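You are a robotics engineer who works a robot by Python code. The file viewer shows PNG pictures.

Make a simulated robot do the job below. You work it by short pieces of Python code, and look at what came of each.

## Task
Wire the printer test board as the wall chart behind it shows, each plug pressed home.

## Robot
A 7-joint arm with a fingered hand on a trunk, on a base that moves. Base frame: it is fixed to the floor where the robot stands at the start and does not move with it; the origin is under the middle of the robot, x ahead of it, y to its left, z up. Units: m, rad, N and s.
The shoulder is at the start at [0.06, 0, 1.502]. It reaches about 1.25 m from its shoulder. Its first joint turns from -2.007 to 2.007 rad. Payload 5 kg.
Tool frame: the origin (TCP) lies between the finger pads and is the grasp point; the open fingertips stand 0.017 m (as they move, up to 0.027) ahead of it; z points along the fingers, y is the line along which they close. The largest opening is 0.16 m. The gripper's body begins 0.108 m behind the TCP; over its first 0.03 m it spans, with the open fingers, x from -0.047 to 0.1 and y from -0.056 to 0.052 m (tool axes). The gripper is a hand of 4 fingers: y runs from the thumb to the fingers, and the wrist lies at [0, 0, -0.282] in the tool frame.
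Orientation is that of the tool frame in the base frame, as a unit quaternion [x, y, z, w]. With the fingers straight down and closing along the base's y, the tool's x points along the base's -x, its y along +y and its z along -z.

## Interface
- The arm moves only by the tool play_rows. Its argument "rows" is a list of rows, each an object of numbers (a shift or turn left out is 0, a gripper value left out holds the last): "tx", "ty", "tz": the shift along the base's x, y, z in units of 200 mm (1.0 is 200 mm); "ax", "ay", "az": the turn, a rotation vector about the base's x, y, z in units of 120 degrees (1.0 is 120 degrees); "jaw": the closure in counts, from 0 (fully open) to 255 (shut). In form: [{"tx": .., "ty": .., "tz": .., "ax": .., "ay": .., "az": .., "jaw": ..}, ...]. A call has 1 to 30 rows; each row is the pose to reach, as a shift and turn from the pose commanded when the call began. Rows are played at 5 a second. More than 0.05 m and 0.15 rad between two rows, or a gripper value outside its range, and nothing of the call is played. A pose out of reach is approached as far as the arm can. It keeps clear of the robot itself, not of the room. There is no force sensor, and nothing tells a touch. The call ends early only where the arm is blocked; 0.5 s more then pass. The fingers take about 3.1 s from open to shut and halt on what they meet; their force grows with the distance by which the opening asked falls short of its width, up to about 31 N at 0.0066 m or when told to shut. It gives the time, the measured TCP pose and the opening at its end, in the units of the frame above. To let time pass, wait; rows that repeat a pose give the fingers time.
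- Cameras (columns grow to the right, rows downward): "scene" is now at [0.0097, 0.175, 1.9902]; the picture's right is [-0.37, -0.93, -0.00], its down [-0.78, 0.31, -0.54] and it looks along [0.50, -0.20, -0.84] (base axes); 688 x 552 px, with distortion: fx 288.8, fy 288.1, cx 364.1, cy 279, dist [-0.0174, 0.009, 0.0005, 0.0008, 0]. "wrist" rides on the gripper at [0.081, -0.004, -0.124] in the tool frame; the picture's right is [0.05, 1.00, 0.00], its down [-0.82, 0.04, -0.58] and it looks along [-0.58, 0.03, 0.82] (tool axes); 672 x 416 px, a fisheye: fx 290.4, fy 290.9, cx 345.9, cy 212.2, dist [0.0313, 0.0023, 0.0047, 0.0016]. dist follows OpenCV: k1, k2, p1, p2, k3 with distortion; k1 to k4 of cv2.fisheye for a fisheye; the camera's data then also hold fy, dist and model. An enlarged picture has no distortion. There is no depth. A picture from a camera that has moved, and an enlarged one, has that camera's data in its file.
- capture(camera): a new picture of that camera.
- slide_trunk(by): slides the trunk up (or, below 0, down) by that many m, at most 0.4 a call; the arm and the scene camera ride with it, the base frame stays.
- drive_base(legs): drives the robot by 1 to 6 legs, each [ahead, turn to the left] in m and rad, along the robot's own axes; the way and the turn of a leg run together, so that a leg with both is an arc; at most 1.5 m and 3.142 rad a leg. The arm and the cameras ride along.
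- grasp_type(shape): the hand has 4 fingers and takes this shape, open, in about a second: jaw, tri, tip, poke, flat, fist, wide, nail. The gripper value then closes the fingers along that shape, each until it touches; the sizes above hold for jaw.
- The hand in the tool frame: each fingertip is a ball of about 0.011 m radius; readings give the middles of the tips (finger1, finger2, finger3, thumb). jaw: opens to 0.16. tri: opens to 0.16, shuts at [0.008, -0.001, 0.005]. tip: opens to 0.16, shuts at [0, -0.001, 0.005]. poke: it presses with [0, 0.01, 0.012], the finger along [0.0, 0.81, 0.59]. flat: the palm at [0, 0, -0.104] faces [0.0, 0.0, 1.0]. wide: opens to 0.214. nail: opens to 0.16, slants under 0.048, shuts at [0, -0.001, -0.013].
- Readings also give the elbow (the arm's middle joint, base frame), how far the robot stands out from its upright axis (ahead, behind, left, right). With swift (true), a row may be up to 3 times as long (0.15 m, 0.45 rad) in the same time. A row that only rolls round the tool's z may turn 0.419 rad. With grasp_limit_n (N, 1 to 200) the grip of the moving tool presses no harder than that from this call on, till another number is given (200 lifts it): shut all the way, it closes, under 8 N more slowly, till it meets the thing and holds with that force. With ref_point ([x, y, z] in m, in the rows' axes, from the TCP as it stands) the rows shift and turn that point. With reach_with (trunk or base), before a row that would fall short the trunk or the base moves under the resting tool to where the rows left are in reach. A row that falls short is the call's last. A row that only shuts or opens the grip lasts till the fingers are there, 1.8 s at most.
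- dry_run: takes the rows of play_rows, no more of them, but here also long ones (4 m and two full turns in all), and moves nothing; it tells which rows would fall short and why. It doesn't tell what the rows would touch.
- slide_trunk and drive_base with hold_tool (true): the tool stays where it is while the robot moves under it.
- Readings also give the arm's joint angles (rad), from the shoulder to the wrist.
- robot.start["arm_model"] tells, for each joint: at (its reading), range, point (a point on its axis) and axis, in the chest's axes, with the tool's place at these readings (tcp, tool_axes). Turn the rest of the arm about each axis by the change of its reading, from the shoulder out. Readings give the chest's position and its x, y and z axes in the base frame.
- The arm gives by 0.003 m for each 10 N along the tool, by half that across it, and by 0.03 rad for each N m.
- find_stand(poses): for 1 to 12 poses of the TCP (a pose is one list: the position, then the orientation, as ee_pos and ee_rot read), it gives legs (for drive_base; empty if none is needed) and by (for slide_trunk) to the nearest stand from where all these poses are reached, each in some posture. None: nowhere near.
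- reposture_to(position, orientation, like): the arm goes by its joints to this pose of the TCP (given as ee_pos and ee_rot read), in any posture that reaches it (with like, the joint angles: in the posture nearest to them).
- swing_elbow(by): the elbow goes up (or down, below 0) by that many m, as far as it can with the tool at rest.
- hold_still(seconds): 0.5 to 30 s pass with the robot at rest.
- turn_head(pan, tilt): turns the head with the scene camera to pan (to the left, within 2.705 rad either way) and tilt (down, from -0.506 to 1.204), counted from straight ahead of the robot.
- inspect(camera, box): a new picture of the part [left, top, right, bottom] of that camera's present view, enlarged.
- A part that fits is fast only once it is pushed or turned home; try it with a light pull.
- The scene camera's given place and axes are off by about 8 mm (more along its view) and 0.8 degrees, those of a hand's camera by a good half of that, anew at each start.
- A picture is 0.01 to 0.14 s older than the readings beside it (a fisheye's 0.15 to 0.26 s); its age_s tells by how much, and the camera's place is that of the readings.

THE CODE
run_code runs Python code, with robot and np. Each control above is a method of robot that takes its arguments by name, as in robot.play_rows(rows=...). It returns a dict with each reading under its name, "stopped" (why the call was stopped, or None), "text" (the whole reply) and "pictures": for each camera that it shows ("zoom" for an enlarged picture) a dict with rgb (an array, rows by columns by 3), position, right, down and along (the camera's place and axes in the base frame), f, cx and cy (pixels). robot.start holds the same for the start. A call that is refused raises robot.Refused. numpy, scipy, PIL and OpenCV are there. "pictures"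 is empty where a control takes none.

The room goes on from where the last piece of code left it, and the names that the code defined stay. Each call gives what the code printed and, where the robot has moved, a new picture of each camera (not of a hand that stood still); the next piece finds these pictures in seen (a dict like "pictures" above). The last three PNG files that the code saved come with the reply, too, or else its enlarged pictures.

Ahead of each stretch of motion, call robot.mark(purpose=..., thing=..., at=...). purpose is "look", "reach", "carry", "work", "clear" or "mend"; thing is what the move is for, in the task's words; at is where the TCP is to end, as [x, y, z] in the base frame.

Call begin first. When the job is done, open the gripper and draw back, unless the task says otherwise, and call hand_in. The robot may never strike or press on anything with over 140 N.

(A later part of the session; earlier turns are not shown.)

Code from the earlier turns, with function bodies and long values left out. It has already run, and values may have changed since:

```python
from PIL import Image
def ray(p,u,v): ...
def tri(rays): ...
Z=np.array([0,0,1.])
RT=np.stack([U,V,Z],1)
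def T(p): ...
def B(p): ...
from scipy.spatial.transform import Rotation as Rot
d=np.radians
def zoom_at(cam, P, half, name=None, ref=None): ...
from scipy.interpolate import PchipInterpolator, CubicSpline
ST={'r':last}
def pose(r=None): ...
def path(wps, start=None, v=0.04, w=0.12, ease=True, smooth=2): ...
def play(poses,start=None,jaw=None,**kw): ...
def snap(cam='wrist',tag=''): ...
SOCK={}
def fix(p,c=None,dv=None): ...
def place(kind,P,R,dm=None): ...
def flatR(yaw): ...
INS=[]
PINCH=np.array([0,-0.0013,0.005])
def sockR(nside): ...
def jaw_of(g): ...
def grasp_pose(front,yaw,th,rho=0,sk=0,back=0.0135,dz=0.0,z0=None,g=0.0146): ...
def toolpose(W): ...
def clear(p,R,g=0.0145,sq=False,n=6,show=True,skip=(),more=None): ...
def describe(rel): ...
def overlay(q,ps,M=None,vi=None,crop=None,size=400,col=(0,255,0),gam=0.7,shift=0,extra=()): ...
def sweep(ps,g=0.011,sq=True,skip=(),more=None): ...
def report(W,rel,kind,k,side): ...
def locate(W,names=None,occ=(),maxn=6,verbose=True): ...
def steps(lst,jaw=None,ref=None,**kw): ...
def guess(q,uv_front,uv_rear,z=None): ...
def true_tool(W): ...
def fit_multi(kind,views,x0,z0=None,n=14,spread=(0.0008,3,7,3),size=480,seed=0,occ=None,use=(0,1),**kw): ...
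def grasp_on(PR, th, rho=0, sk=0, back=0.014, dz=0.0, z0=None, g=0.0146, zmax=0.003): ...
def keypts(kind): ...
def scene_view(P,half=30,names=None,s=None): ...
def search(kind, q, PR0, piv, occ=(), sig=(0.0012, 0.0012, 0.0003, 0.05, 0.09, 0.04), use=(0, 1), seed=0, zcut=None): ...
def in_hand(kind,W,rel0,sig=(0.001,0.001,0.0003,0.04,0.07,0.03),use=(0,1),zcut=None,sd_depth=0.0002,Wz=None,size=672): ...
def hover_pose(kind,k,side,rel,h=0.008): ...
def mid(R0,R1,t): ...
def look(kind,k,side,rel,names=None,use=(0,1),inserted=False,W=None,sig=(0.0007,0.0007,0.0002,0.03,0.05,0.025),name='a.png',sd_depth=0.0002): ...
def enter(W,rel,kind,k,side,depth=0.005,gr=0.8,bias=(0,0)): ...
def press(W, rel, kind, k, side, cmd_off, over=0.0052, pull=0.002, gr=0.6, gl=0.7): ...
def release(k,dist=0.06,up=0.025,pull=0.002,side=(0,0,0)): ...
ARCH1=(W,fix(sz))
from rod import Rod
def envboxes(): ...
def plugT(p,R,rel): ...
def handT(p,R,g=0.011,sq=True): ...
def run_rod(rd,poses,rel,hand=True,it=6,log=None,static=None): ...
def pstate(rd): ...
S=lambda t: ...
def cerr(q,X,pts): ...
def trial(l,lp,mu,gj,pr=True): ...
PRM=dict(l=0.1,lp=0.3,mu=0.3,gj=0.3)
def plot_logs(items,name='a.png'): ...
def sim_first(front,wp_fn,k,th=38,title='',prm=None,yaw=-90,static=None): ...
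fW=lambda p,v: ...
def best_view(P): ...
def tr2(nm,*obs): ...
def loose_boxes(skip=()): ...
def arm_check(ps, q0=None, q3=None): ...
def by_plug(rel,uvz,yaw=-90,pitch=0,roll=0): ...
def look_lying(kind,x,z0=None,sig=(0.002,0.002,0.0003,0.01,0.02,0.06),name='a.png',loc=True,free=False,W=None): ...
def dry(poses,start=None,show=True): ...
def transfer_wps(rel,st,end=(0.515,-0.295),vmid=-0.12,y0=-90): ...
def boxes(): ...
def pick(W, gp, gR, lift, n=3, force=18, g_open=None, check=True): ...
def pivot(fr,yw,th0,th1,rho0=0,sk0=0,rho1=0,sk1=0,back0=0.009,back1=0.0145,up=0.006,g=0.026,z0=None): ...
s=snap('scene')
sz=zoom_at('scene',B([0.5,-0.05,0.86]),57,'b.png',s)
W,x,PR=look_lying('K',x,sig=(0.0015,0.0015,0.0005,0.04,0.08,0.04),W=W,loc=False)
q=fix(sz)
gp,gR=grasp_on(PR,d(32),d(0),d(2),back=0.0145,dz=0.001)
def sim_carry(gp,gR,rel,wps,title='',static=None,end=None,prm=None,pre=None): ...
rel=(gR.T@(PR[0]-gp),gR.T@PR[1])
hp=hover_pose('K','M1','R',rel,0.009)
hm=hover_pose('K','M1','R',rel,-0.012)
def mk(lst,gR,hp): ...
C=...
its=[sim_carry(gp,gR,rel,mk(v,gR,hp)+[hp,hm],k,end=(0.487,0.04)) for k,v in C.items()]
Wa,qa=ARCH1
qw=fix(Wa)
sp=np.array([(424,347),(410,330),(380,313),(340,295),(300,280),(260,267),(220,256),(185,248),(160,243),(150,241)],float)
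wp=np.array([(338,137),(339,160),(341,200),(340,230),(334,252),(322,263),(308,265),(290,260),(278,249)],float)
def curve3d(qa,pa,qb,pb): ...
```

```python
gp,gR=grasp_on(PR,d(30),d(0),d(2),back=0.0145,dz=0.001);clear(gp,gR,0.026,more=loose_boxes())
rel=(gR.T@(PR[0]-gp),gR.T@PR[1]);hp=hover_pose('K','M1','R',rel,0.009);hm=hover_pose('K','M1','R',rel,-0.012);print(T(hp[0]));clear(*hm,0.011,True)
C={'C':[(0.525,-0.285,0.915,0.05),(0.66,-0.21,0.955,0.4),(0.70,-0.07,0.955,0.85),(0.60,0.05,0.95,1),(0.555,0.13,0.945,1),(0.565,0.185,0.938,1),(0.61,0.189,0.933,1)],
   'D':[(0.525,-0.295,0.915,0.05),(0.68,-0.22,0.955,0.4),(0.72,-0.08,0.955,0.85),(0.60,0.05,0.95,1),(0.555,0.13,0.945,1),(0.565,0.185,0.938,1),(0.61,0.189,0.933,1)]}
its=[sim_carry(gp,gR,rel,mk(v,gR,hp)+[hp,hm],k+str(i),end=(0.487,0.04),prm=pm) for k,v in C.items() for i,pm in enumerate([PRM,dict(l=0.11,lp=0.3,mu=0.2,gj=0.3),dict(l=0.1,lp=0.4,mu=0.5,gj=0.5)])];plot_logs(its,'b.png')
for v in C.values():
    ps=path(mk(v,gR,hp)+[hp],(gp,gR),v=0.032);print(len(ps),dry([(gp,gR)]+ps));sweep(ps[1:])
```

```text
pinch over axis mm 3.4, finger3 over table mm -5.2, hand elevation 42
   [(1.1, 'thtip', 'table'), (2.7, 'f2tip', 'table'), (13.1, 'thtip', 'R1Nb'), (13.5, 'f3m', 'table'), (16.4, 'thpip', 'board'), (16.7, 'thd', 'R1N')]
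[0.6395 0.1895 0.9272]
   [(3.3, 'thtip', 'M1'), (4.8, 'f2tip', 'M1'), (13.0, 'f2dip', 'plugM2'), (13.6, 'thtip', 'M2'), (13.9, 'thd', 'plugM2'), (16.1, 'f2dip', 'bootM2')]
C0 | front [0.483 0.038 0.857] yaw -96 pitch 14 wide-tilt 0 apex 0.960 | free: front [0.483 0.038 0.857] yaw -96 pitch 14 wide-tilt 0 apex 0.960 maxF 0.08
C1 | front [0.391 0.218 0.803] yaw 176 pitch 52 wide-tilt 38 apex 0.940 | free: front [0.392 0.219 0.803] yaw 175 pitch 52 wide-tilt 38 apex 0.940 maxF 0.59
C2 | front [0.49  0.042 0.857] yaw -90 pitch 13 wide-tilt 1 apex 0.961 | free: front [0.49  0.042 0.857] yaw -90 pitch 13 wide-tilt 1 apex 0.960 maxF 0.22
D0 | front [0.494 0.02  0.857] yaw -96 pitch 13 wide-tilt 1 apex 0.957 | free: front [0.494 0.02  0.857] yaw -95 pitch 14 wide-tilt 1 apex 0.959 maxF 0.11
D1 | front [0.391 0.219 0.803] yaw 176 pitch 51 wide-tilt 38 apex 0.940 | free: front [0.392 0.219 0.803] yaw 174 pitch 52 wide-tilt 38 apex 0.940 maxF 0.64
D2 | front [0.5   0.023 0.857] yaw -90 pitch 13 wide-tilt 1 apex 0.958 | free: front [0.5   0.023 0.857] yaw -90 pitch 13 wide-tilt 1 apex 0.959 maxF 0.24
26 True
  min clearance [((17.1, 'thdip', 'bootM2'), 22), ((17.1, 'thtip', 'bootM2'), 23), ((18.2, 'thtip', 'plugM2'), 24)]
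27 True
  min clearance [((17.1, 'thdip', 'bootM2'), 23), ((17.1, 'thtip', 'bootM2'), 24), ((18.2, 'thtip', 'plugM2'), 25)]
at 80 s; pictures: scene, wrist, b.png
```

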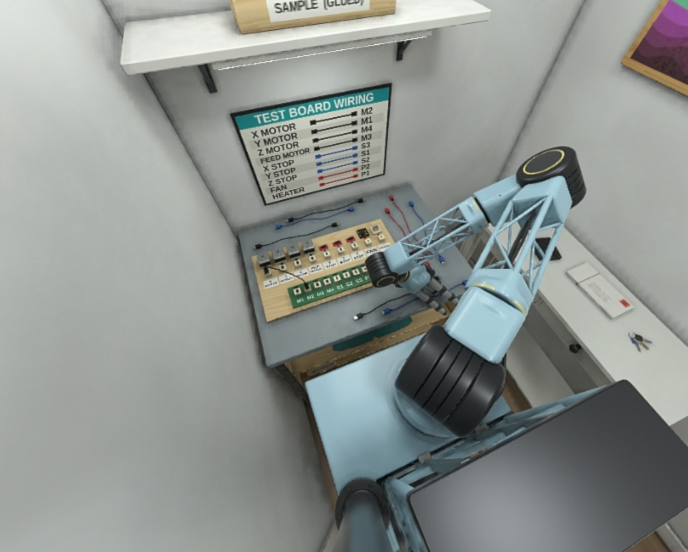

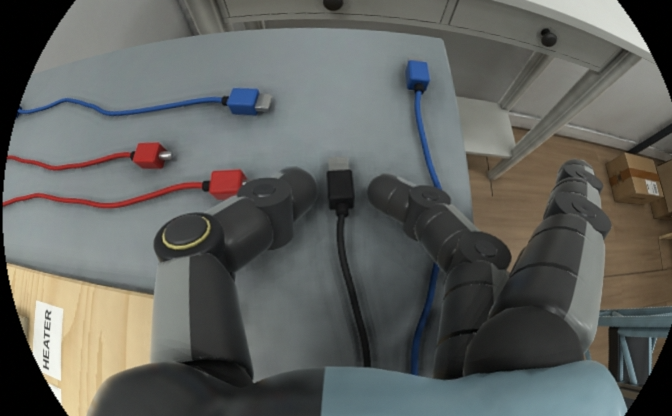

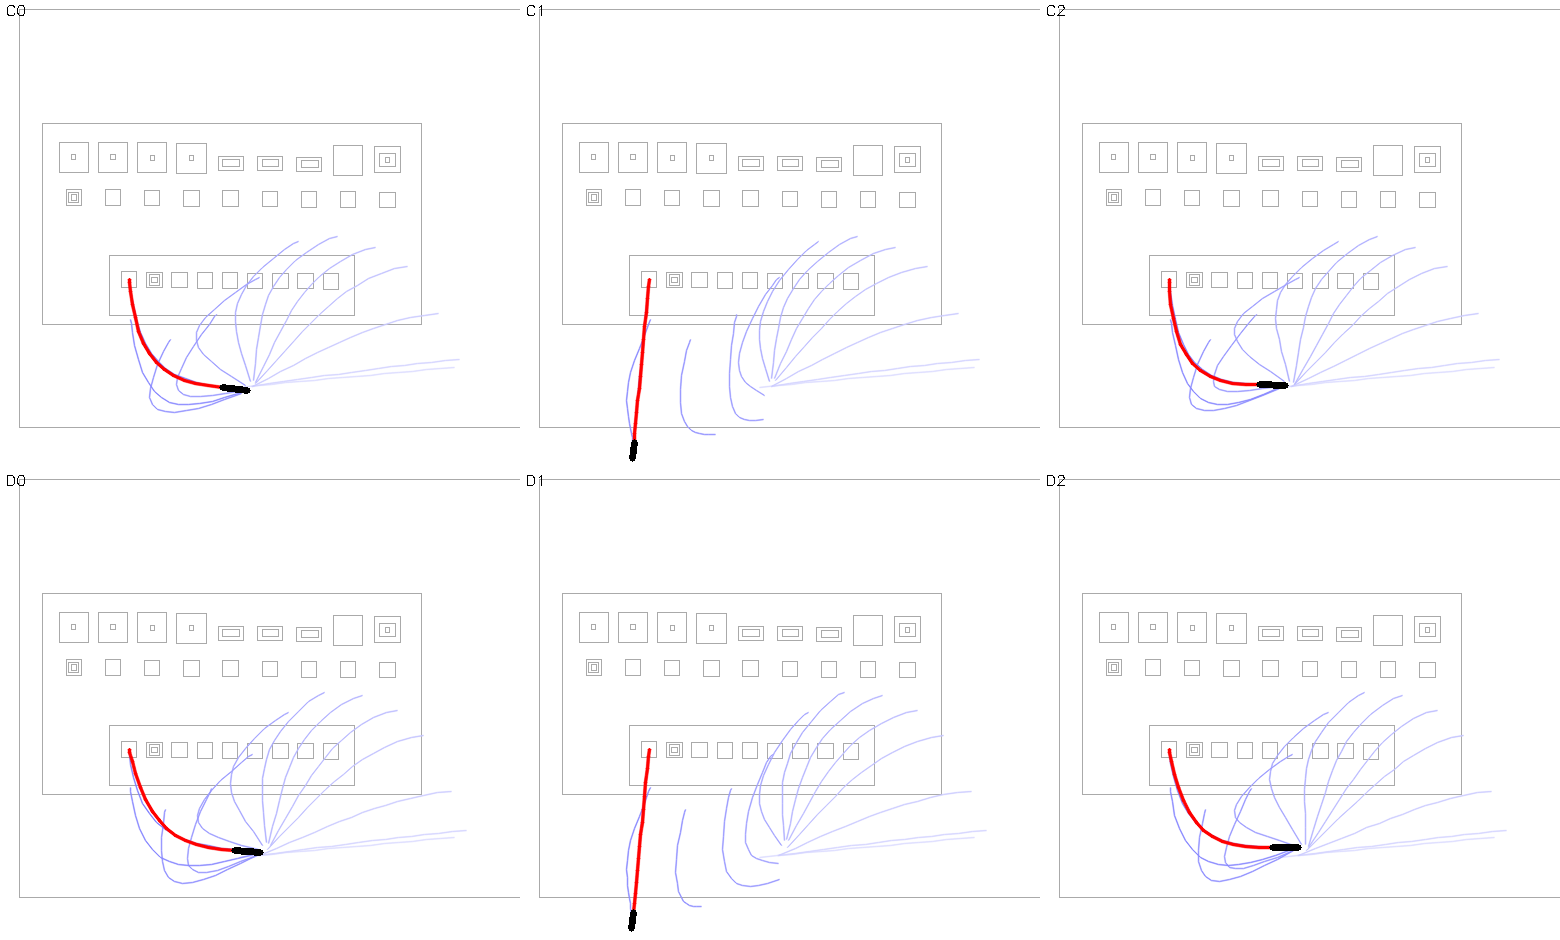

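```python
PS=[PRM,dict(l=0.11,lp=0.3,mu=0.2,gj=0.3),dict(l=0.11,lp=0.3,mu=0.3,gj=0.5)]
C={'E':[(0.53,-0.30,0.915,0.05),(0.69,-0.22,0.955,0.4),(0.735,-0.08,0.955,0.85),(0.68,0.05,0.95,1),(0.60,0.12,0.945,1),(0.578,0.165,0.94,1),(0.59,0.188,0.936,1),(0.615,0.189,0.933,1)],
   'F':[(0.53,-0.30,0.915,0.05),(0.69,-0.22,0.955,0.4),(0.735,-0.08,0.96,0.85),(0.68,0.05,0.99,1),(0.60,0.12,1.0,1),(0.575,0.175,0.97,1),(0.585,0.19,0.94,1),(0.615,0.189,0.933,1)]}
its=[sim_carry(gp,gR,rel,mk(v,gR,hp)+[hp,hm],k+str(i),end=(0.487,0.04),prm=pm) for k,v in C.items() for i,pm in enumerate(PS)];plot_logs(its,'b.png')
```

```text
E0 | front [0.454 0.11  0.857] yaw -108 pitch 15 wide-tilt 0 apex 0.964 | free: front [0.454 0.11  0.857] yaw -108 pitch 14 wide-tilt 0 apex 0.962 maxF 0.08
E1 | front [0.42  0.183 0.839] yaw -157 pitch 56 wide-tilt 2 apex 0.968 | free: front [0.421 0.175 0.838] yaw -176 pitch 59 wide-tilt 31 apex 0.970 maxF 0.08
E2 | front [0.437 0.123 0.858] yaw -118 pitch 27 wide-tilt 12 apex 0.967 | free: front [0.437 0.123 0.858] yaw -118 pitch 27 wide-tilt 12 apex 0.967 maxF 0.08
F0 | front [0.484 0.039 0.857] yaw -95 pitch 14 wide-tilt 0 apex 0.961 | free: front [0.484 0.039 0.857] yaw -95 pitch 14 wide-tilt 0 apex 0.960 maxF 0.18
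F1 | front [0.477 0.069 0.858] yaw -103 pitch 0 wide-tilt 0 apex 0.951 | free: front [0.461 0.055 0.86 ] yaw -108 pitch 28 wide-tilt 2 apex 0.967 maxF 0.37
F2 | front [0.504 0.055 0.857] yaw -74 pitch 15 wide-tilt 1 apex 0.962 | free: front [0.505 0.054 0.859] yaw -79 pitch 27 wide-tilt 2 apex 0.970 maxF 0.46
at 80 s; pictures: b.png
```

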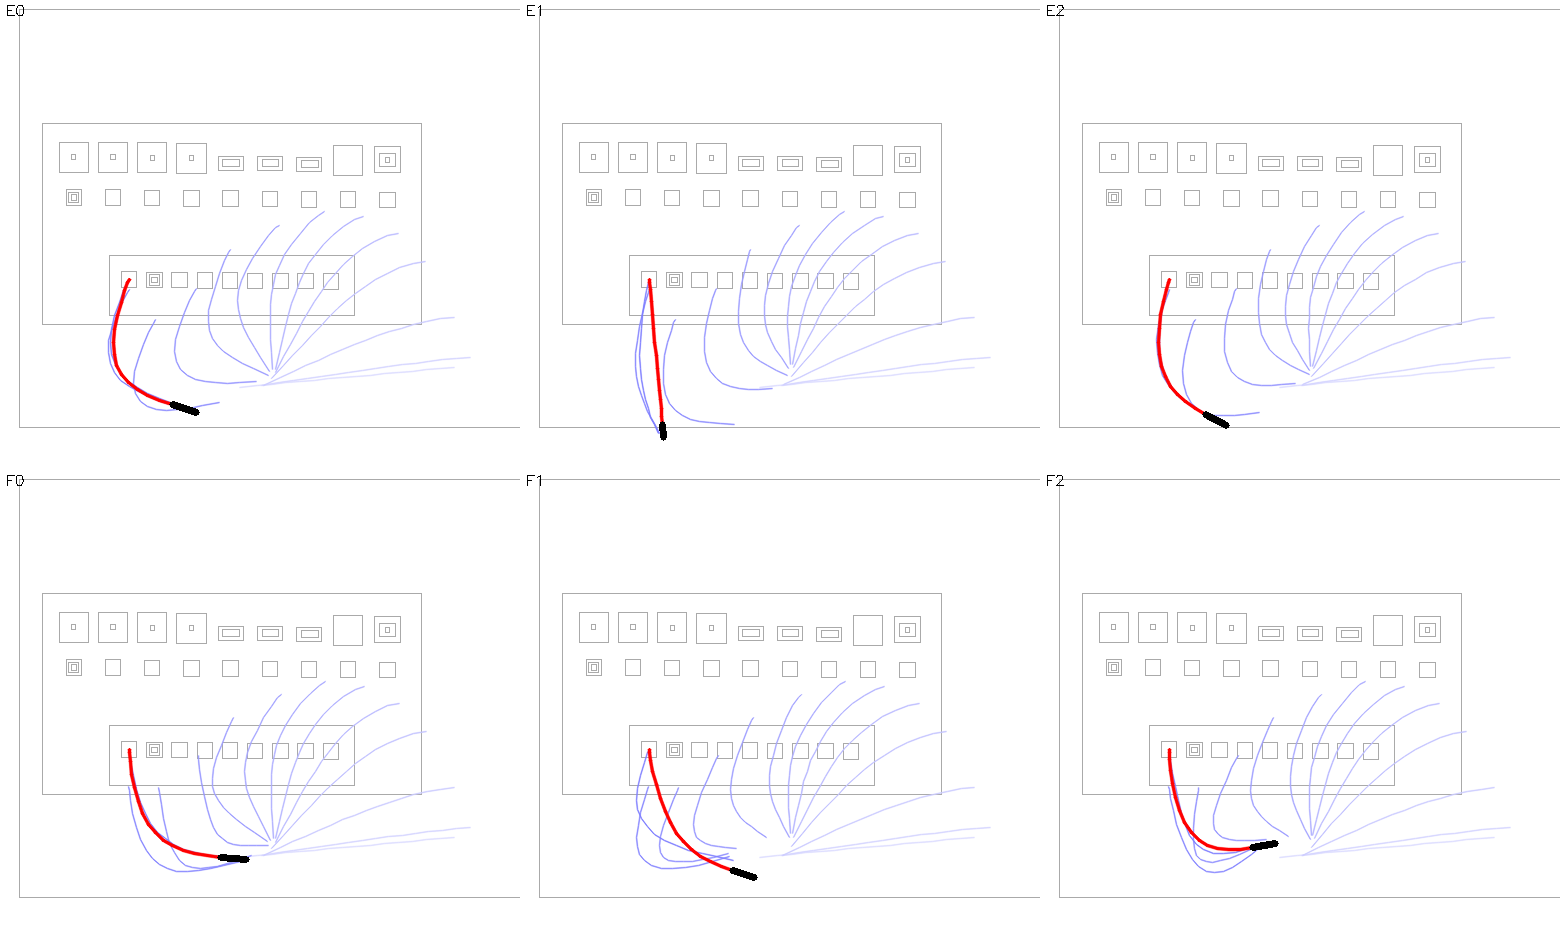

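```python
def centred(rel):
    t,R=rel;c=R.T@(PINCH-t);return t+np.array([0,(c[1]+0.001)*R[1,1],0]),R
wps=mk(C['F'][:-1],gR,hp);ps=path(wps,(gp,gR),v=0.032);sweep(ps[1:]);rel=centred(rel)
r=pick(W,gp,gR,[(gp+Z*0.005,gR)]+ps[:2],force=18)
if r and 0.008<r['finger_gap']<0.016:
    robot.mark(purpose='carry',thing='black lead plug to M1',at=list(hp[0]))
    st=ST['cmd']
    if dry(ps[2:],st): r=play(ps[2:]+[ps[-1]],st)
    W=snap();rel,im=in_hand('K',W,rel,sig=(0.0012,0.0012,0.0005,0.05,0.12,0.04),size=500);Image.fromarray(im).save('a.png')
    s=snap('scene');sz=zoom_at('scene',B([0.58,0.13,0.88]),70,'b.png',s)
```

```text
min clearance [((25.6, 'f3tip', 'table'), 0), ((28.5, 'thdip', 'bootM2'), 24), ((37.2, 'thdip', 'bootM2'), 23)]
t 83.3 stop None uvz [ 0.5261 -0.2999  0.9115] gap 0.01 q [1.11, 1.126, 0.878, 2.456, -2.042, 1.555, -1.829] elbow [ 0.39 -0.4   1.44] chest z 1.2519
 err mm [-1.1 -0.6  1.6] rot [-0.0068  0.0048 -0.0034]
t 88.9 stop None uvz [0.5838 0.1891 0.9385] gap 0.0091 q [0.948, 1.424, 1.312, 2.353, -1.487, 0.784, -1.812] elbow [ 0.47 -0.38  1.32] chest z 1.255
 err mm [-1.2 -0.9 -1.5] rot [-0.0072  0.0022  0.0053]
search 0.66 (next -) [  0.7  -1.    1.   24.  -10.6  20.4]
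d [ -0.07  -0.02   0.14 -13.17  -4.82  -1.08] depth 0.15 rms 0.47 n 193
 theta 30.9 rho 0.7 skew 3.1  pinch in plug mm [-15.8  -2.    4.2] tip in tool [10.27 -4.78 30.3 ]
at 90 s; pictures: scene, wrist, a.png, b.png
```

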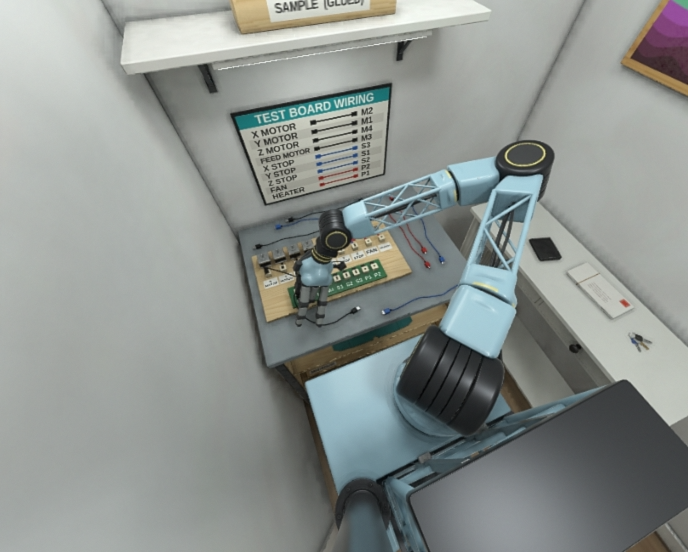

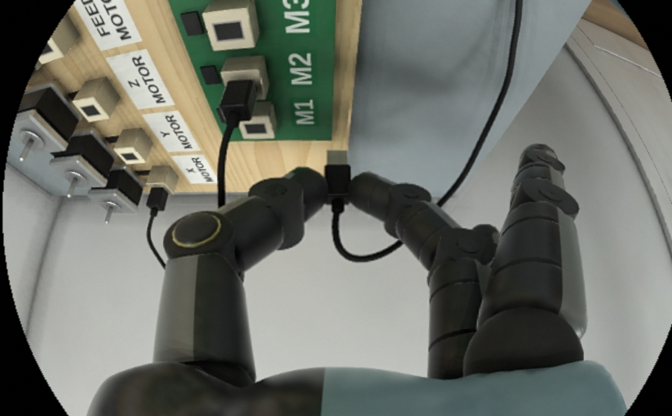

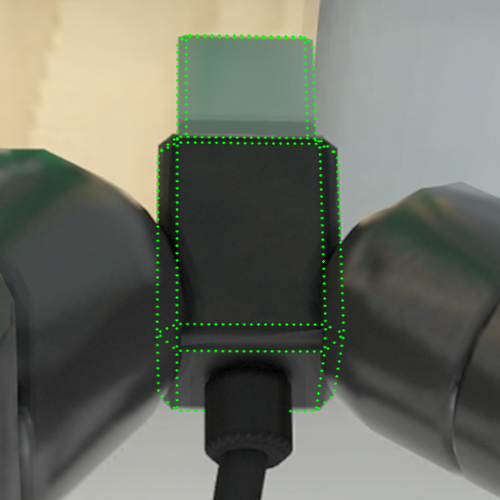

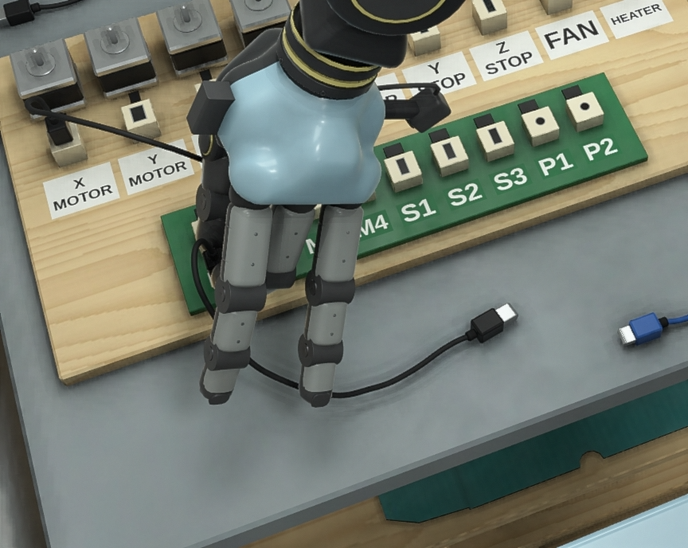

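```python
locate(W,['M3','FM','ZM','YM']);st=true_tool(W)
hp=hover_pose('K','M1','R',rel,0.006);ps=path([(hp[0]+B([-0.02,0.001,0.006]),hp[1]),hp],st,v=0.014);sweep(ps)
if dry(ps,st): r=play(ps+[ps[-1]],st)
W=snap();P,R=toolpose(W);Wz=zoom_at('wrist',P+R@(rel[0]+rel[1][:,0]*0.002),56,'a.png',W)
s=snap('scene');sz=zoom_at('scene',B([0.66,0.17,0.9]),57,'b.png',s)
```

```text
cam  M3:28/0.08 FM:25/0.06 ZM:15/0.15 YM:26/0.10 dv [ 0.09 -0.71 -0.4  -0.44  1.87 -0.46] sd [0.18 0.25 0.25]
  min clearance [((16.0, 'thtip', 'plugM2'), 4), ((16.0, 'thtip', 'plugM2'), 5), ((16.5, 'thdip', 'bootM2'), 2)]
t 91.2 stop None uvz [0.638  0.1892 0.9252] gap 0.0096 q [0.923, 1.478, 1.307, 2.215, -1.401, 0.805, -1.963] elbow [ 0.49 -0.37  1.29] chest z 1.2553
 err mm [ 0.6  0.5 -0.2] rot [ 0.0026 -0.0059 -0.0052]
at 91 s; pictures: scene, wrist, a.png, b.png
```

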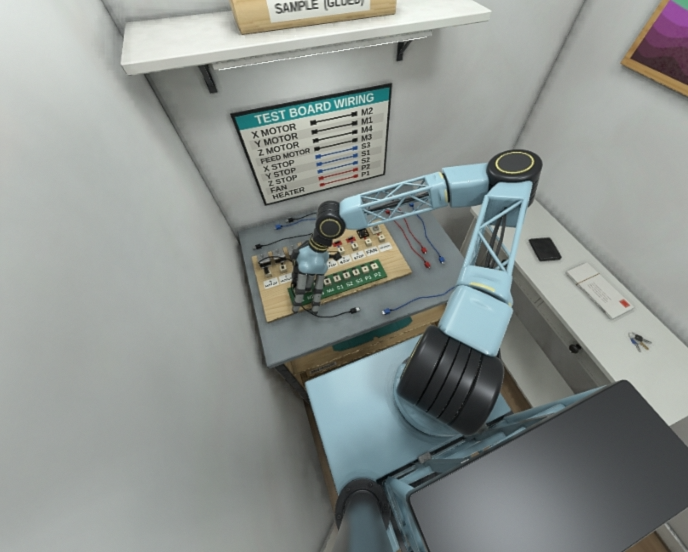

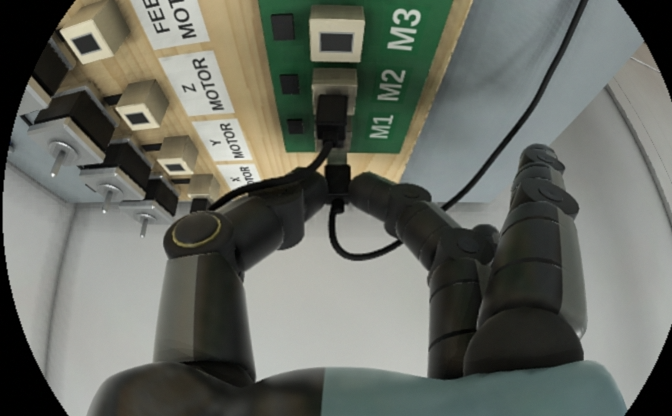

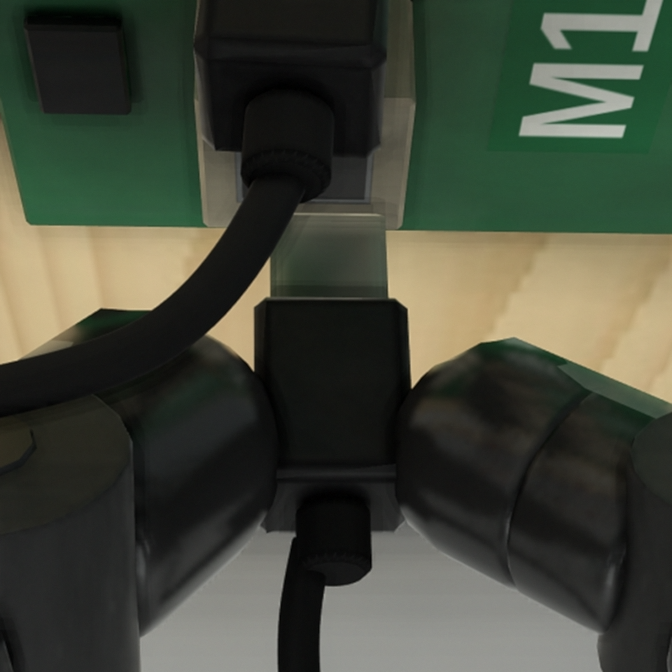

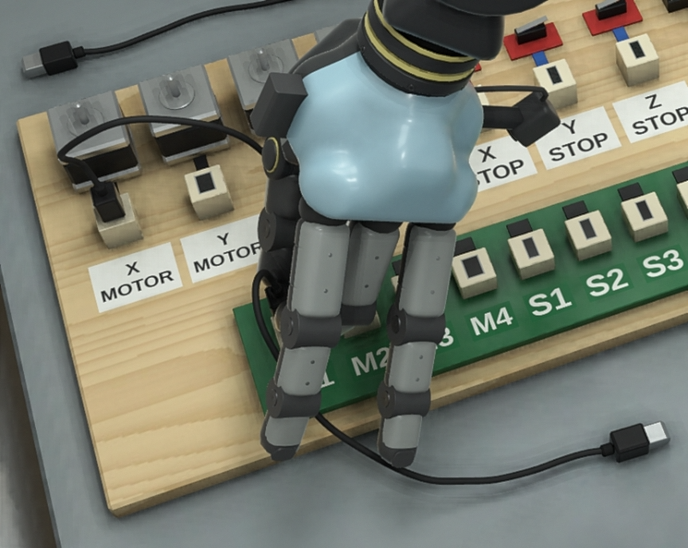

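```python
W,rel=look('K','M1','R',rel,names=['M3','FM','ZM','YM','M4'],W=W)
```

```text
search 0.72 (next -) [-0.   0.  -0.  -1.2  3.9 11.8]
d [-0.02 -0.03  0.04 -1.55 -3.65 -0.56] depth 0.04 rms 0.45 n 196
 theta 30.9 rho 0.5 skew 3.7  pinch in plug mm [-15.8  -2.    4.3] tip in tool [10.19 -5.07 30.27]
cam  M3:30/0.05 FM:28/0.06 ZM:27/0.10 YM:29/0.10 dv [ 2.27  1.15 -0.44 -0.9   0.37  1.2 ] sd [0.23 0.17 0.19]
tip - socket mm [-2.36 -0.14  7.5 ] front [-2.53 -0.19 19.33] rot err deg [ 0.21 -0.86 -0.08]
at 91 s; pictures: a.png
```

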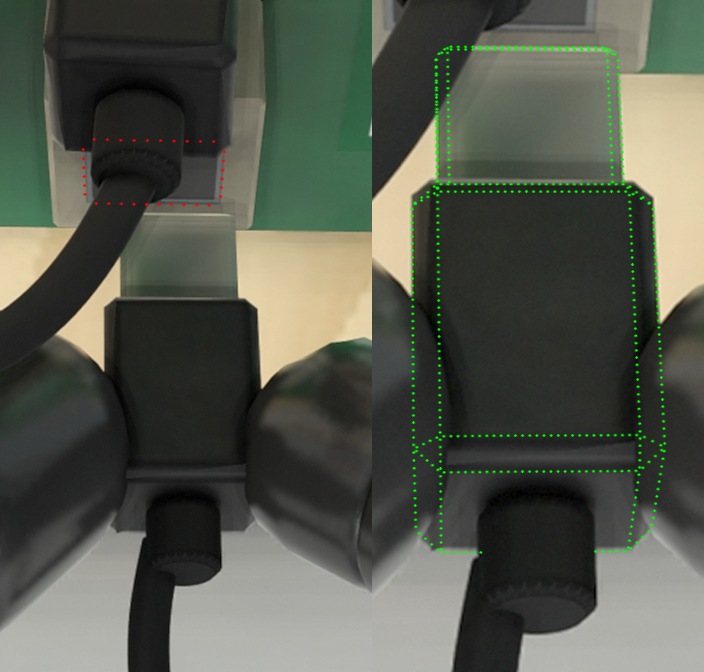

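```python
robot.mark(purpose='work',thing='press black plug into M1',at=list(hp[0]-Z*0.018))
print(T(toolpose(W)[0]))
r=steps([(0.0012,0,-0.003,0,0.01,0),(0.0012,0,-0.0042,0,0.01,0),(0.0012,0,-0.0042,0,0.01,0)])
W,rel=look('K','M1','R',rel,names=['M3','FM','ZM','YM'])
```

```text
[0.6369 0.1884 0.9254]
t 91.8 stop None uvz [0.6389 0.1894 0.9216] gap 0.0096 q [0.922, 1.485, 1.304, 2.204, -1.393, 0.806, -1.972] elbow [ 0.49 -0.37  1.29] chest z 1.2553
search 0.56 (next -) [0.  0.1 0.1 1.5 9.  4.9]
d [ -0.02  -0.05   0.01   1.97 -10.07  -2.42] depth 0.02 rms 0.44 n 157
 theta 31.0 rho 0.7 skew 3.9  pinch in plug mm [-15.9  -1.9   4.4] tip in tool [10.16 -5.13 30.36]
cam  M3:29/0.05 FM:22/0.08 ZM:30/0.11 YM:26/0.06 dv [ 0.15  0.26  1.65 -0.95  0.24  0.34] sd [0.24 0.15 0.2 ]
tip - socket mm [0.93 0.89 2.42] front [ 0.79  0.85 14.25] rot err deg [ 0.22 -0.67 -0.32]
at 92 s; pictures: scene, wrist, a.png
```

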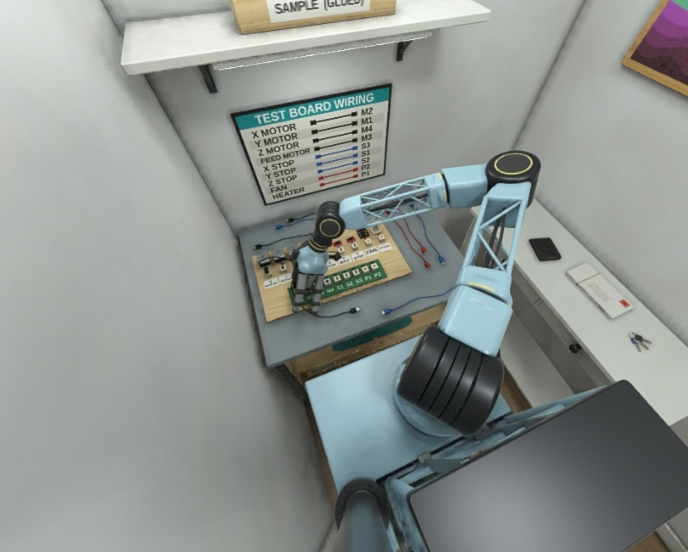

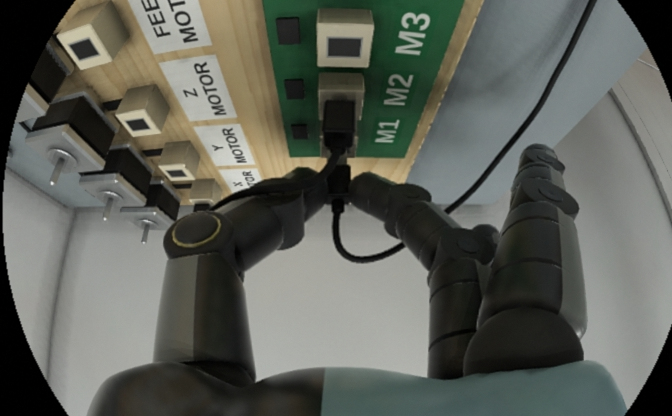

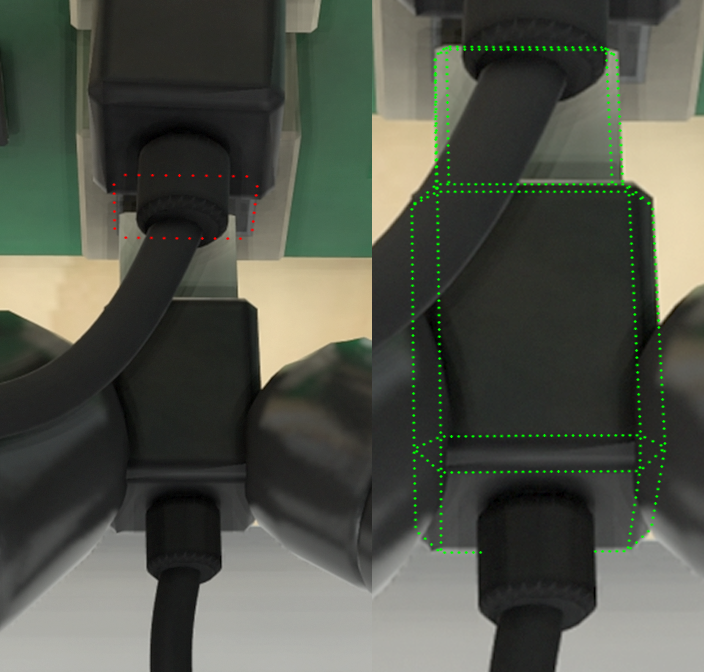

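```python
import inspect as _i
robot.mark(purpose='work',thing='M1 plug',at=list(pose()[0]-Z*0.0105))
r=enter(W,rel,'K','M1','R')
W,rel2=look('K','M1','R',rel,names=['M3','FM','ZM','YM'],inserted=True)
locate(W,['M3','FM','ZM','YM'],verbose=False);report(W,rel,'K','M1','R');describe(rel2);describe(rel)
```

```text
tip - socket mm [0.93 0.89 2.42] front [ 0.79  0.85 14.25] rot err deg [ 0.22 -0.67 -0.32]
t 93.3 stop None uvz [0.6384 0.1893 0.9147] gap 0.0097 q [0.918, 1.497, 1.3, 2.194, -1.386, 0.822, -1.99] elbow [ 0.49 -0.37  1.28] chest z 1.2549
search 0.66 (next -) [ -0.3  -0.    0.   -2.9  -7.5 -14.6]
d [ -0.03   0.05   0.05 -15.64  -5.03   1.57] depth 0.06 rms 0.43 n 102
 theta 31.7 rho -0.3 skew 3.1  pinch in plug mm [-15.6  -1.9   4.6] tip in tool [10.15 -4.63 30.18]
cam  M3:27/0.06 FM:19/0.02 ZM:27/0.09 YM:29/0.07 dv [0.07 0.67 1.17 0.28 1.41 0.29] sd [0.22 0.14 0.18]
tip - socket mm [-0.18 -0.7  -4.13] front [-0.   -0.56  7.7 ] rot err deg [-0.68  0.87  1.28]
tip - socket mm [ 0.33 -0.42 -4.49] front [ 0.34 -0.44  7.34] rot err deg [0.09 0.07 0.17]
 theta 31.7 rho -0.3 skew 3.1  pinch in plug mm [-15.6  -1.9   4.6] tip in tool [10.15 -4.63 30.18]
 theta 31.0 rho 0.7 skew 3.9  pinch in plug mm [-15.9  -1.9   4.4] tip in tool [10.16 -5.13 30.36]
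at 93 s; pictures: scene, wrist, a.png
```

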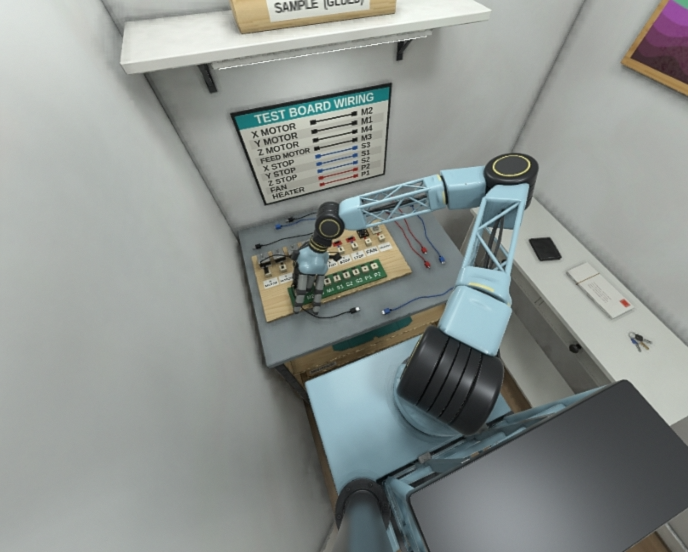

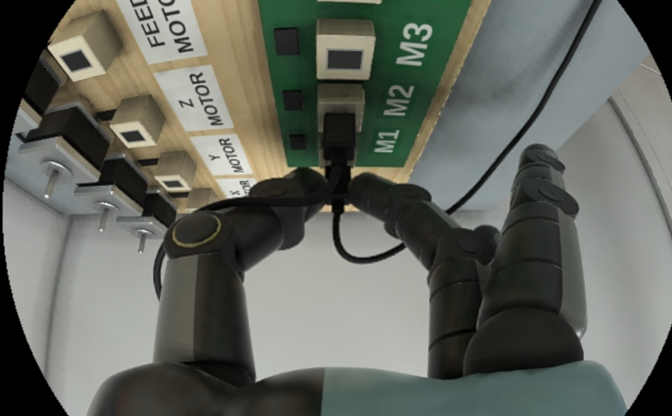

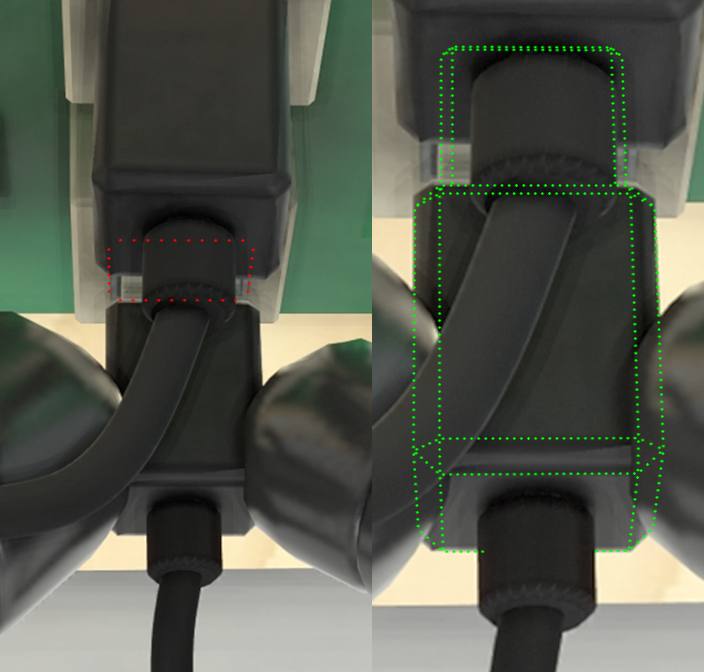

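```python
r=press(W,rel2,'K','M1','R',0.0008)
W,rel3=look('K','M1','R',rel2,names=['M3','FM','ZM','YM'],inserted=True)
report(W,rel2,'K','M1','R')
```

```text
tip - socket mm [-0.16 -0.51 -4.3 ] front [ 0.   -0.38  7.52] rot err deg [-0.62  0.83  1.24]
t 95.5 stop None uvz [0.6383 0.1884 0.9087] gap 0.0094 q [0.92, 1.499, 1.283, 2.196, -1.405, 0.799, -1.976] elbow [ 0.49 -0.37  1.28] chest z 1.2549
search 0.48 (next 0.47) [  0.5   1.4  -0.1   0.5 -54.5 -44.4]
d [  0.05  -0.26  -0.05  -8.59   6.83 -23.01] depth -0.07 rms 0.47 n 83
 theta 34.4 rho -0.7 skew -0.7  pinch in plug mm [-16.1  -0.8   4.2] tip in tool [12.07 -1.68 29.97]
cam  M3:27/0.14 FM:28/0.08 ZM:21/0.09 YM:26/0.06 dv [ 0.48 -1.05  0.32 -0.29  0.88  0.36] sd [0.21 0.14 0.19]
tip - socket mm [ -3.23  -1.87 -11.66] front [-2.29 -1.24  0.12] rot err deg [-3.    4.6   0.89]
tip - socket mm [ -0.18  -0.11 -11.04] front [-0.04 -0.04  0.79] rot err deg [-0.3   0.71  0.46]
at 95 s; pictures: scene, wrist, a.png
```

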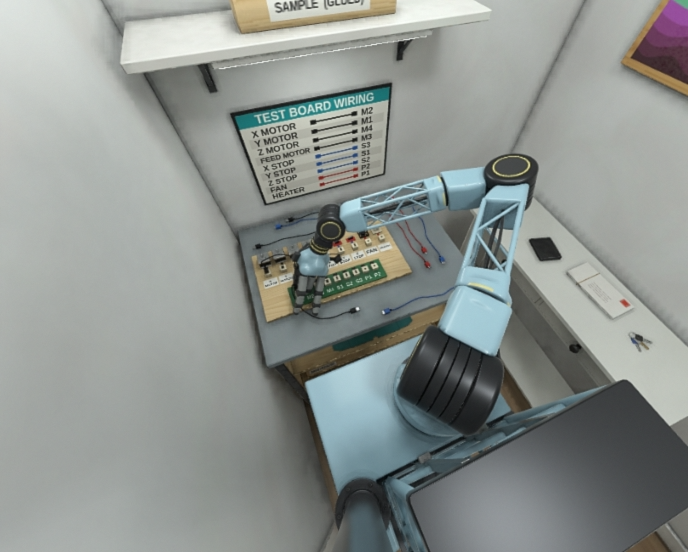

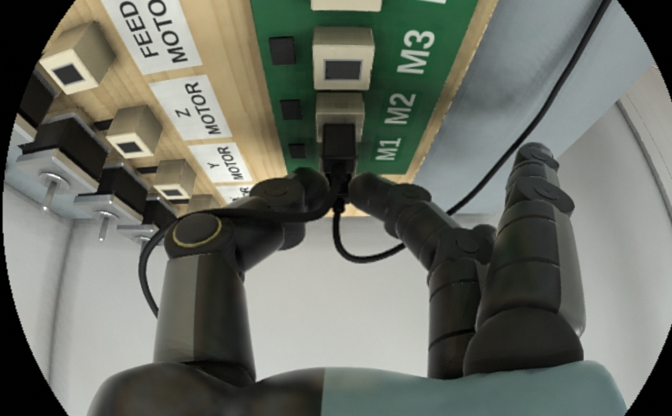

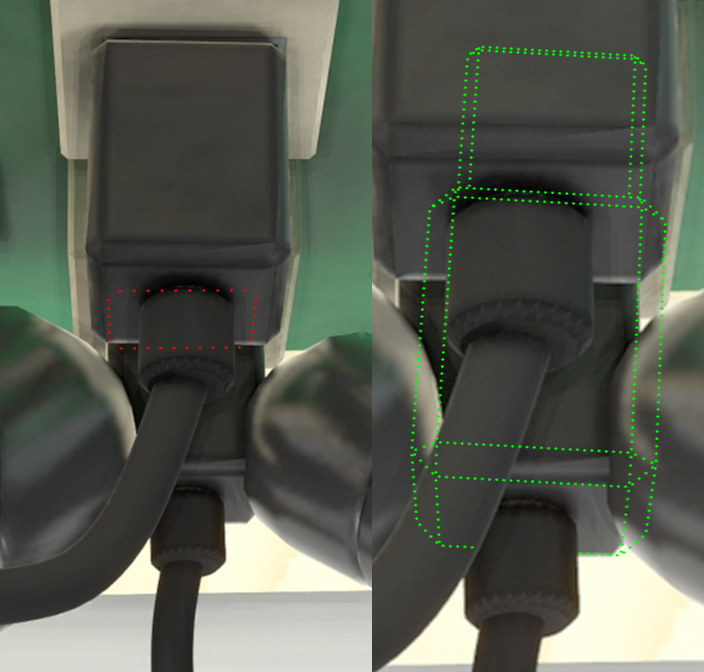

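```python
q=fix(W['z'],None,W['dv'])
ims=[overlay(q,place('K',B(SOCK['M1'])+Z*h,sockR('R')),size=500) for h in (0,0.002)]
Wz2=zoom_at('wrist',B(SOCK['M2'])+Z*0.008,56,None,W)
ims.append(overlay(fix(Wz2,None,W['dv']),place('K',B(SOCK['M2']),sockR('R')),size=500))
Image.fromarray(np.hstack(ims)).save('a.png')
print(T(pose()[0]),W['rd']['fingertips'])
```

```text
[0.6383 0.1884 0.9087] [[0.0299, 0.1051, 0.001], [-0.0004, 0.0132, 0.0059], [-0.0297, 0.0938, 0.0053], [0.0, -0.0191, 0.0047]]
at 95 s; pictures: a.png
```

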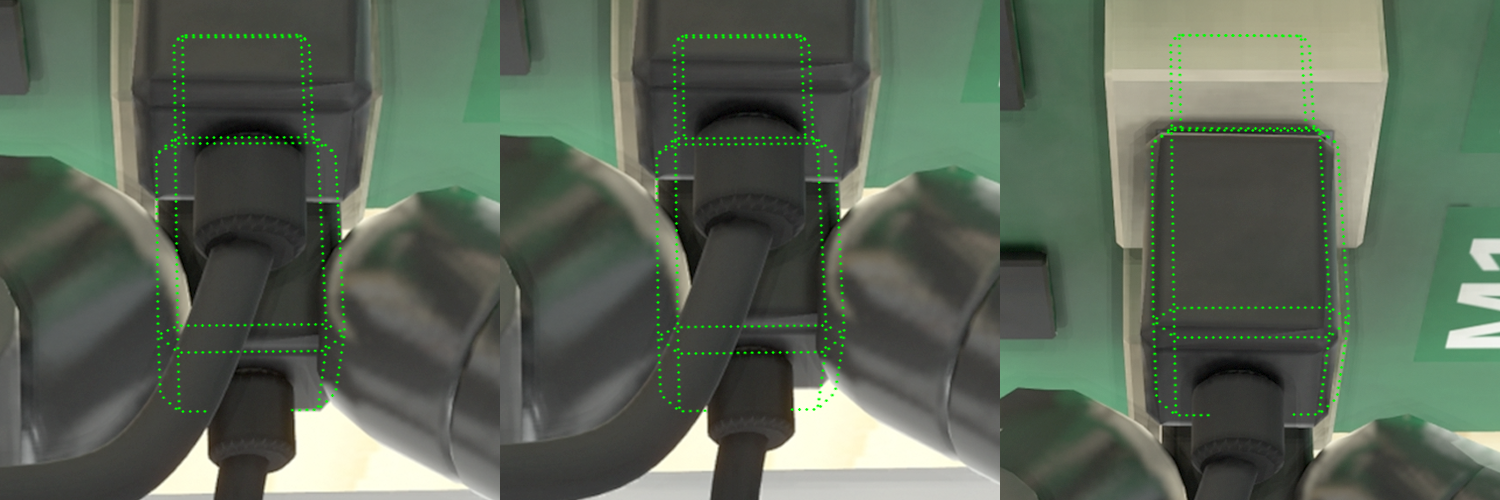

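```python
s=snap('scene');q=scene_view(B([0.50,0.035,0.858]),18,names=['S2','S3','P1','P2','ZS','FAN','HEAT','YS'],s=s)
Image.fromarray(q['rgb']).save('a.png');print(q['rgb'].shape)
z=zoom_at('scene',B([0.62,0.13,0.88]),70,'b.png',fix(s))
```

```text
scene ['S2', 'S3', 'P1', 'P2', 'ZS', 'FAN', 'HEAT', 'YS'] [-0.   -0.01 -0.22  0.12  0.28 -0.08]
(548, 688, 3)
at 95 s; pictures: a.png, b.png
```

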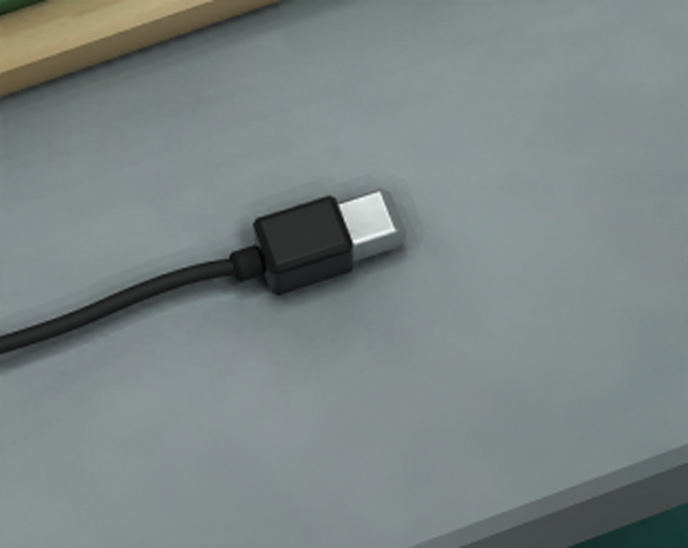

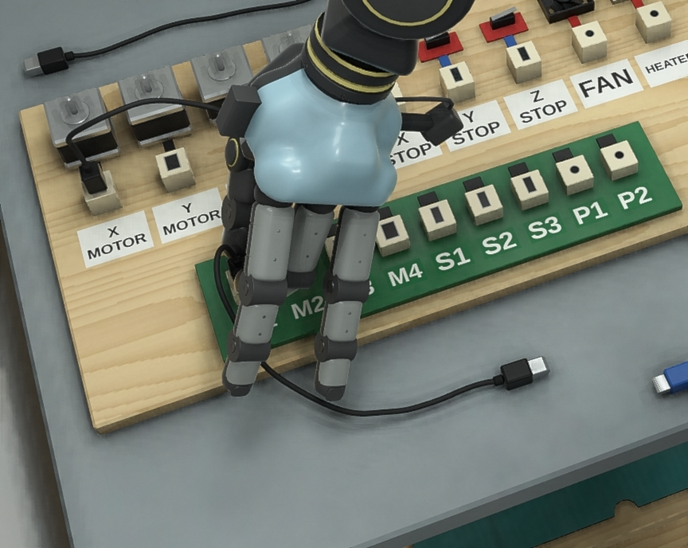

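```python
fr,yw=guess(q,(343,220),(262,242));print(fr,np.degrees(yw))
```

```text
[0.5103 0.0304] -95.34683521470701
at 95 s; pictures: none, as the robot has not moved
```

```python
x,PR,im=fit_multi('K',[q],[fr[0],fr[1],0,yw,d(4),0]);Image.fromarray(im).save('a.png');xK2=x;PRK2=PR
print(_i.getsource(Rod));print(PRM,PS)
```

```text
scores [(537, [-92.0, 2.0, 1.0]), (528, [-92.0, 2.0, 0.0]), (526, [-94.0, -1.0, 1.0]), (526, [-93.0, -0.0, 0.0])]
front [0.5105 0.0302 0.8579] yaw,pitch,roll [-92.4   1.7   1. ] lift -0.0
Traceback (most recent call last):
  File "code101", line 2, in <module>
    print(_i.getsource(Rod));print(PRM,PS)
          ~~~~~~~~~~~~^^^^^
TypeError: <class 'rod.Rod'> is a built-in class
at 95 s; pictures: a.png
```

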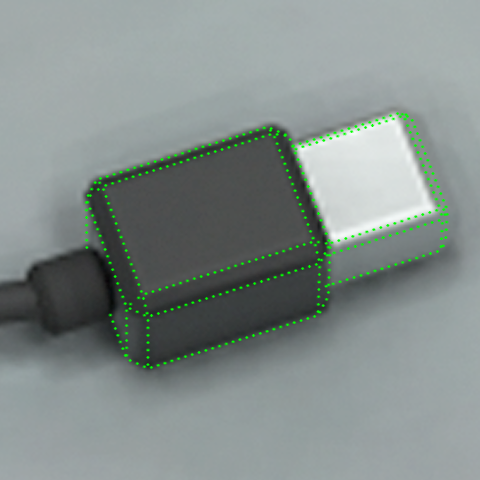

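```python
INS.append('M1')
for th,rho,sk in[(35,0,0),(28,0,0),(28,0,6),(28,0,-6),(24,0,6),(24,0,-6),(28,8,6),(28,-8,6)]:
    print(th,rho,sk);gp,gR=grasp_on(PRK2,d(th),d(rho),d(sk),back=0.015);rl=(gR.T@(PRK2[0]-gp),gR.T@PRK2[1])
    clear(gp,gR,0.026,False,3,more=loose_boxes());hp=hover_pose('K','YM','R',rl,-0.012);clear(*hp,0.011,True,4,skip=('YM',));clear(*hp,0.021,False,4,skip=('YM',))
INS.pop()
```

```text
35 0 0
  pinch over axis mm 4.4, finger3 over table mm -14.1, hand elevation 37
   [(0.2, 'thtip', 'table'), (0.4, 'f2tip', 'table'), (5.6, 'f3m', 'table')]
   [(-0.2, 'f1tip', 'M1'), (3.1, 'f1tip', 'pcb'), (3.4, 'thd', 'motYM'), (3.5, 'f1tip', 'plugM1')]
   [(-9.6, 'f1dip', 'plugM2'), (-7.5, 'f1dip', 'bootM2'), (-1.7, 'f1tip', 'plugM1'), (0.5, 'thd', 'motYM')]
28 0 0
  pinch over axis mm 4.5, finger3 over table mm -17.8, hand elevation 30
   [(-2.0, 'f3pip', 'table'), (0.2, 'thtip', 'table'), (0.5, 'f2tip', 'table')]
   [(-0.2, 'f1tip', 'M1'), (3.4, 'f1tip', 'plugM1'), (3.9, 'thd', 'motYM'), (6.3, 'f1tip', 'pcb')]
   [(-6.6, 'f1dip', 'bootM2'), (-3.7, 'f1dip', 'plugM2'), (-1.8, 'f1tip', 'plugM1'), (0.8, 'thtip', 'motYM')]
28 0 6
  pinch over axis mm 4.6, finger3 over table mm -17.2, hand elevation 30
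   [(-3.3, 'f3m', 'table'), (0.2, 'thtip', 'table'), (0.7, 'f2tip', 'table')]
   [(1.5, 'thd', 'motYM'), (2.5, 'f1tip', 'plugM1'), (4.0, 'f1tip', 'M1'), (6.2, 'f1tip', 'bootM1')]
   [(-2.0, 'thd', 'motYM'), (1.5, 'f1dip', 'bootM2'), (2.4, 'f1tip', 'bootM1'), (3.5, 'f1tip', 'plugM1')]
28 0 -6
  pinch over axis mm 4.4, finger3 over table mm -18.2, hand elevation 30
   [(-2.2, 'f3pip', 'table'), (0.2, 'thtip', 'table'), (0.4, 'f2tip', 'table')]
   [(-3.7, 'f1tip', 'pcb'), (1.3, 'f1tip', 'board'), (1.7, 'f1tip', 'M1'), (5.4, 'f1tip', 'plugM1')]
   [(-11.4, 'f1dip', 'plugM2'), (-7.1, 'f1dip', 'bootM2'), (-3.7, 'f1tip', 'M1'), (-1.9, 'f1tip', 'plugM1')]
24 0 6
  pinch over axis mm 4.6, finger3 over table mm -19.3, hand elevation 26
   [(-6.6, 'f3pip', 'table'), (0.2, 'thtip', 'table'), (0.7, 'thpip', 'board')]
   [(1.7, 'thd', 'motYM'), (2.8, 'f1tip', 'plugM1'), (5.6, 'f1tip', 'M1'), (6.6, 'f1tip', 'bootM1')]
   [(-1.7, 'thd', 'motYM'), (2.9, 'f1tip', 'bootM1'), (4.8, 'f1dip', 'bootM2'), (5.1, 'thm', 'shaftYM')]
24 0 -6
  pinch over axis mm 4.5, finger3 over table mm -20.3, hand elevation 26
   [(-7.4, 'f3pip', 'table'), (0.2, 'thtip', 'table'), (0.5, 'f2tip', 'table')]
   [(-1.8, 'f1tip', 'pcb'), (1.5, 'f1tip', 'M1'), (3.2, 'f1tip', 'board'), (5.2, 'f1tip', 'plugM1')]
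   [(-10.3, 'f1dip', 'plugM2'), (-6.4, 'f1dip', 'bootM2'), (-2.1, 'f1tip', 'plugM1'), (-1.9, 'f1tip', 'M1')]
28 8 6
  pinch over axis mm 7.4, finger3 over table mm 2.4, hand elevation 29
   [(-2.8, 'thpip', 'pcb'), (-2.3, 'thpip', 'board'), (-0.6, 'thtip', 'table')]
   [(1.2, 'thd', 'motYM'), (5.3, 'thm', 'shaftYM'), (7.5, 'f1tip', 'M2'), (8.1, 'f1tip', 'plugM2')]
   [(-7.7, 'f1tip', 'bootM2'), (-2.2, 'thd', 'motYM'), (0.3, 'f1tip', 'plugM2'), (2.7, 'thm', 'shaftYM')]
28 -8 6
  pinch over axis mm 6.3, finger3 over table mm -32.2, hand elevation 30
   [(-10.2, 'f3m', 'table'), (-1.0, 'f2tip', 'table'), (5.4, 'thtip', 'table')]
   [(-0.1, 'f1tip', 'plugM1'), (2.3, 'thd', 'motYM'), (2.5, 'f1tip', 'M1'), (3.2, 'f1tip', 'bootM1')]
   [(-2.8, 'f1tip', 'bootM1'), (-1.3, 'thd', 'motYM'), (1.2, 'f1tip', 'plugM1'), (4.9, 'thdip', 'motZM')]
at 95 s; pictures: none, as the robot has not moved
```

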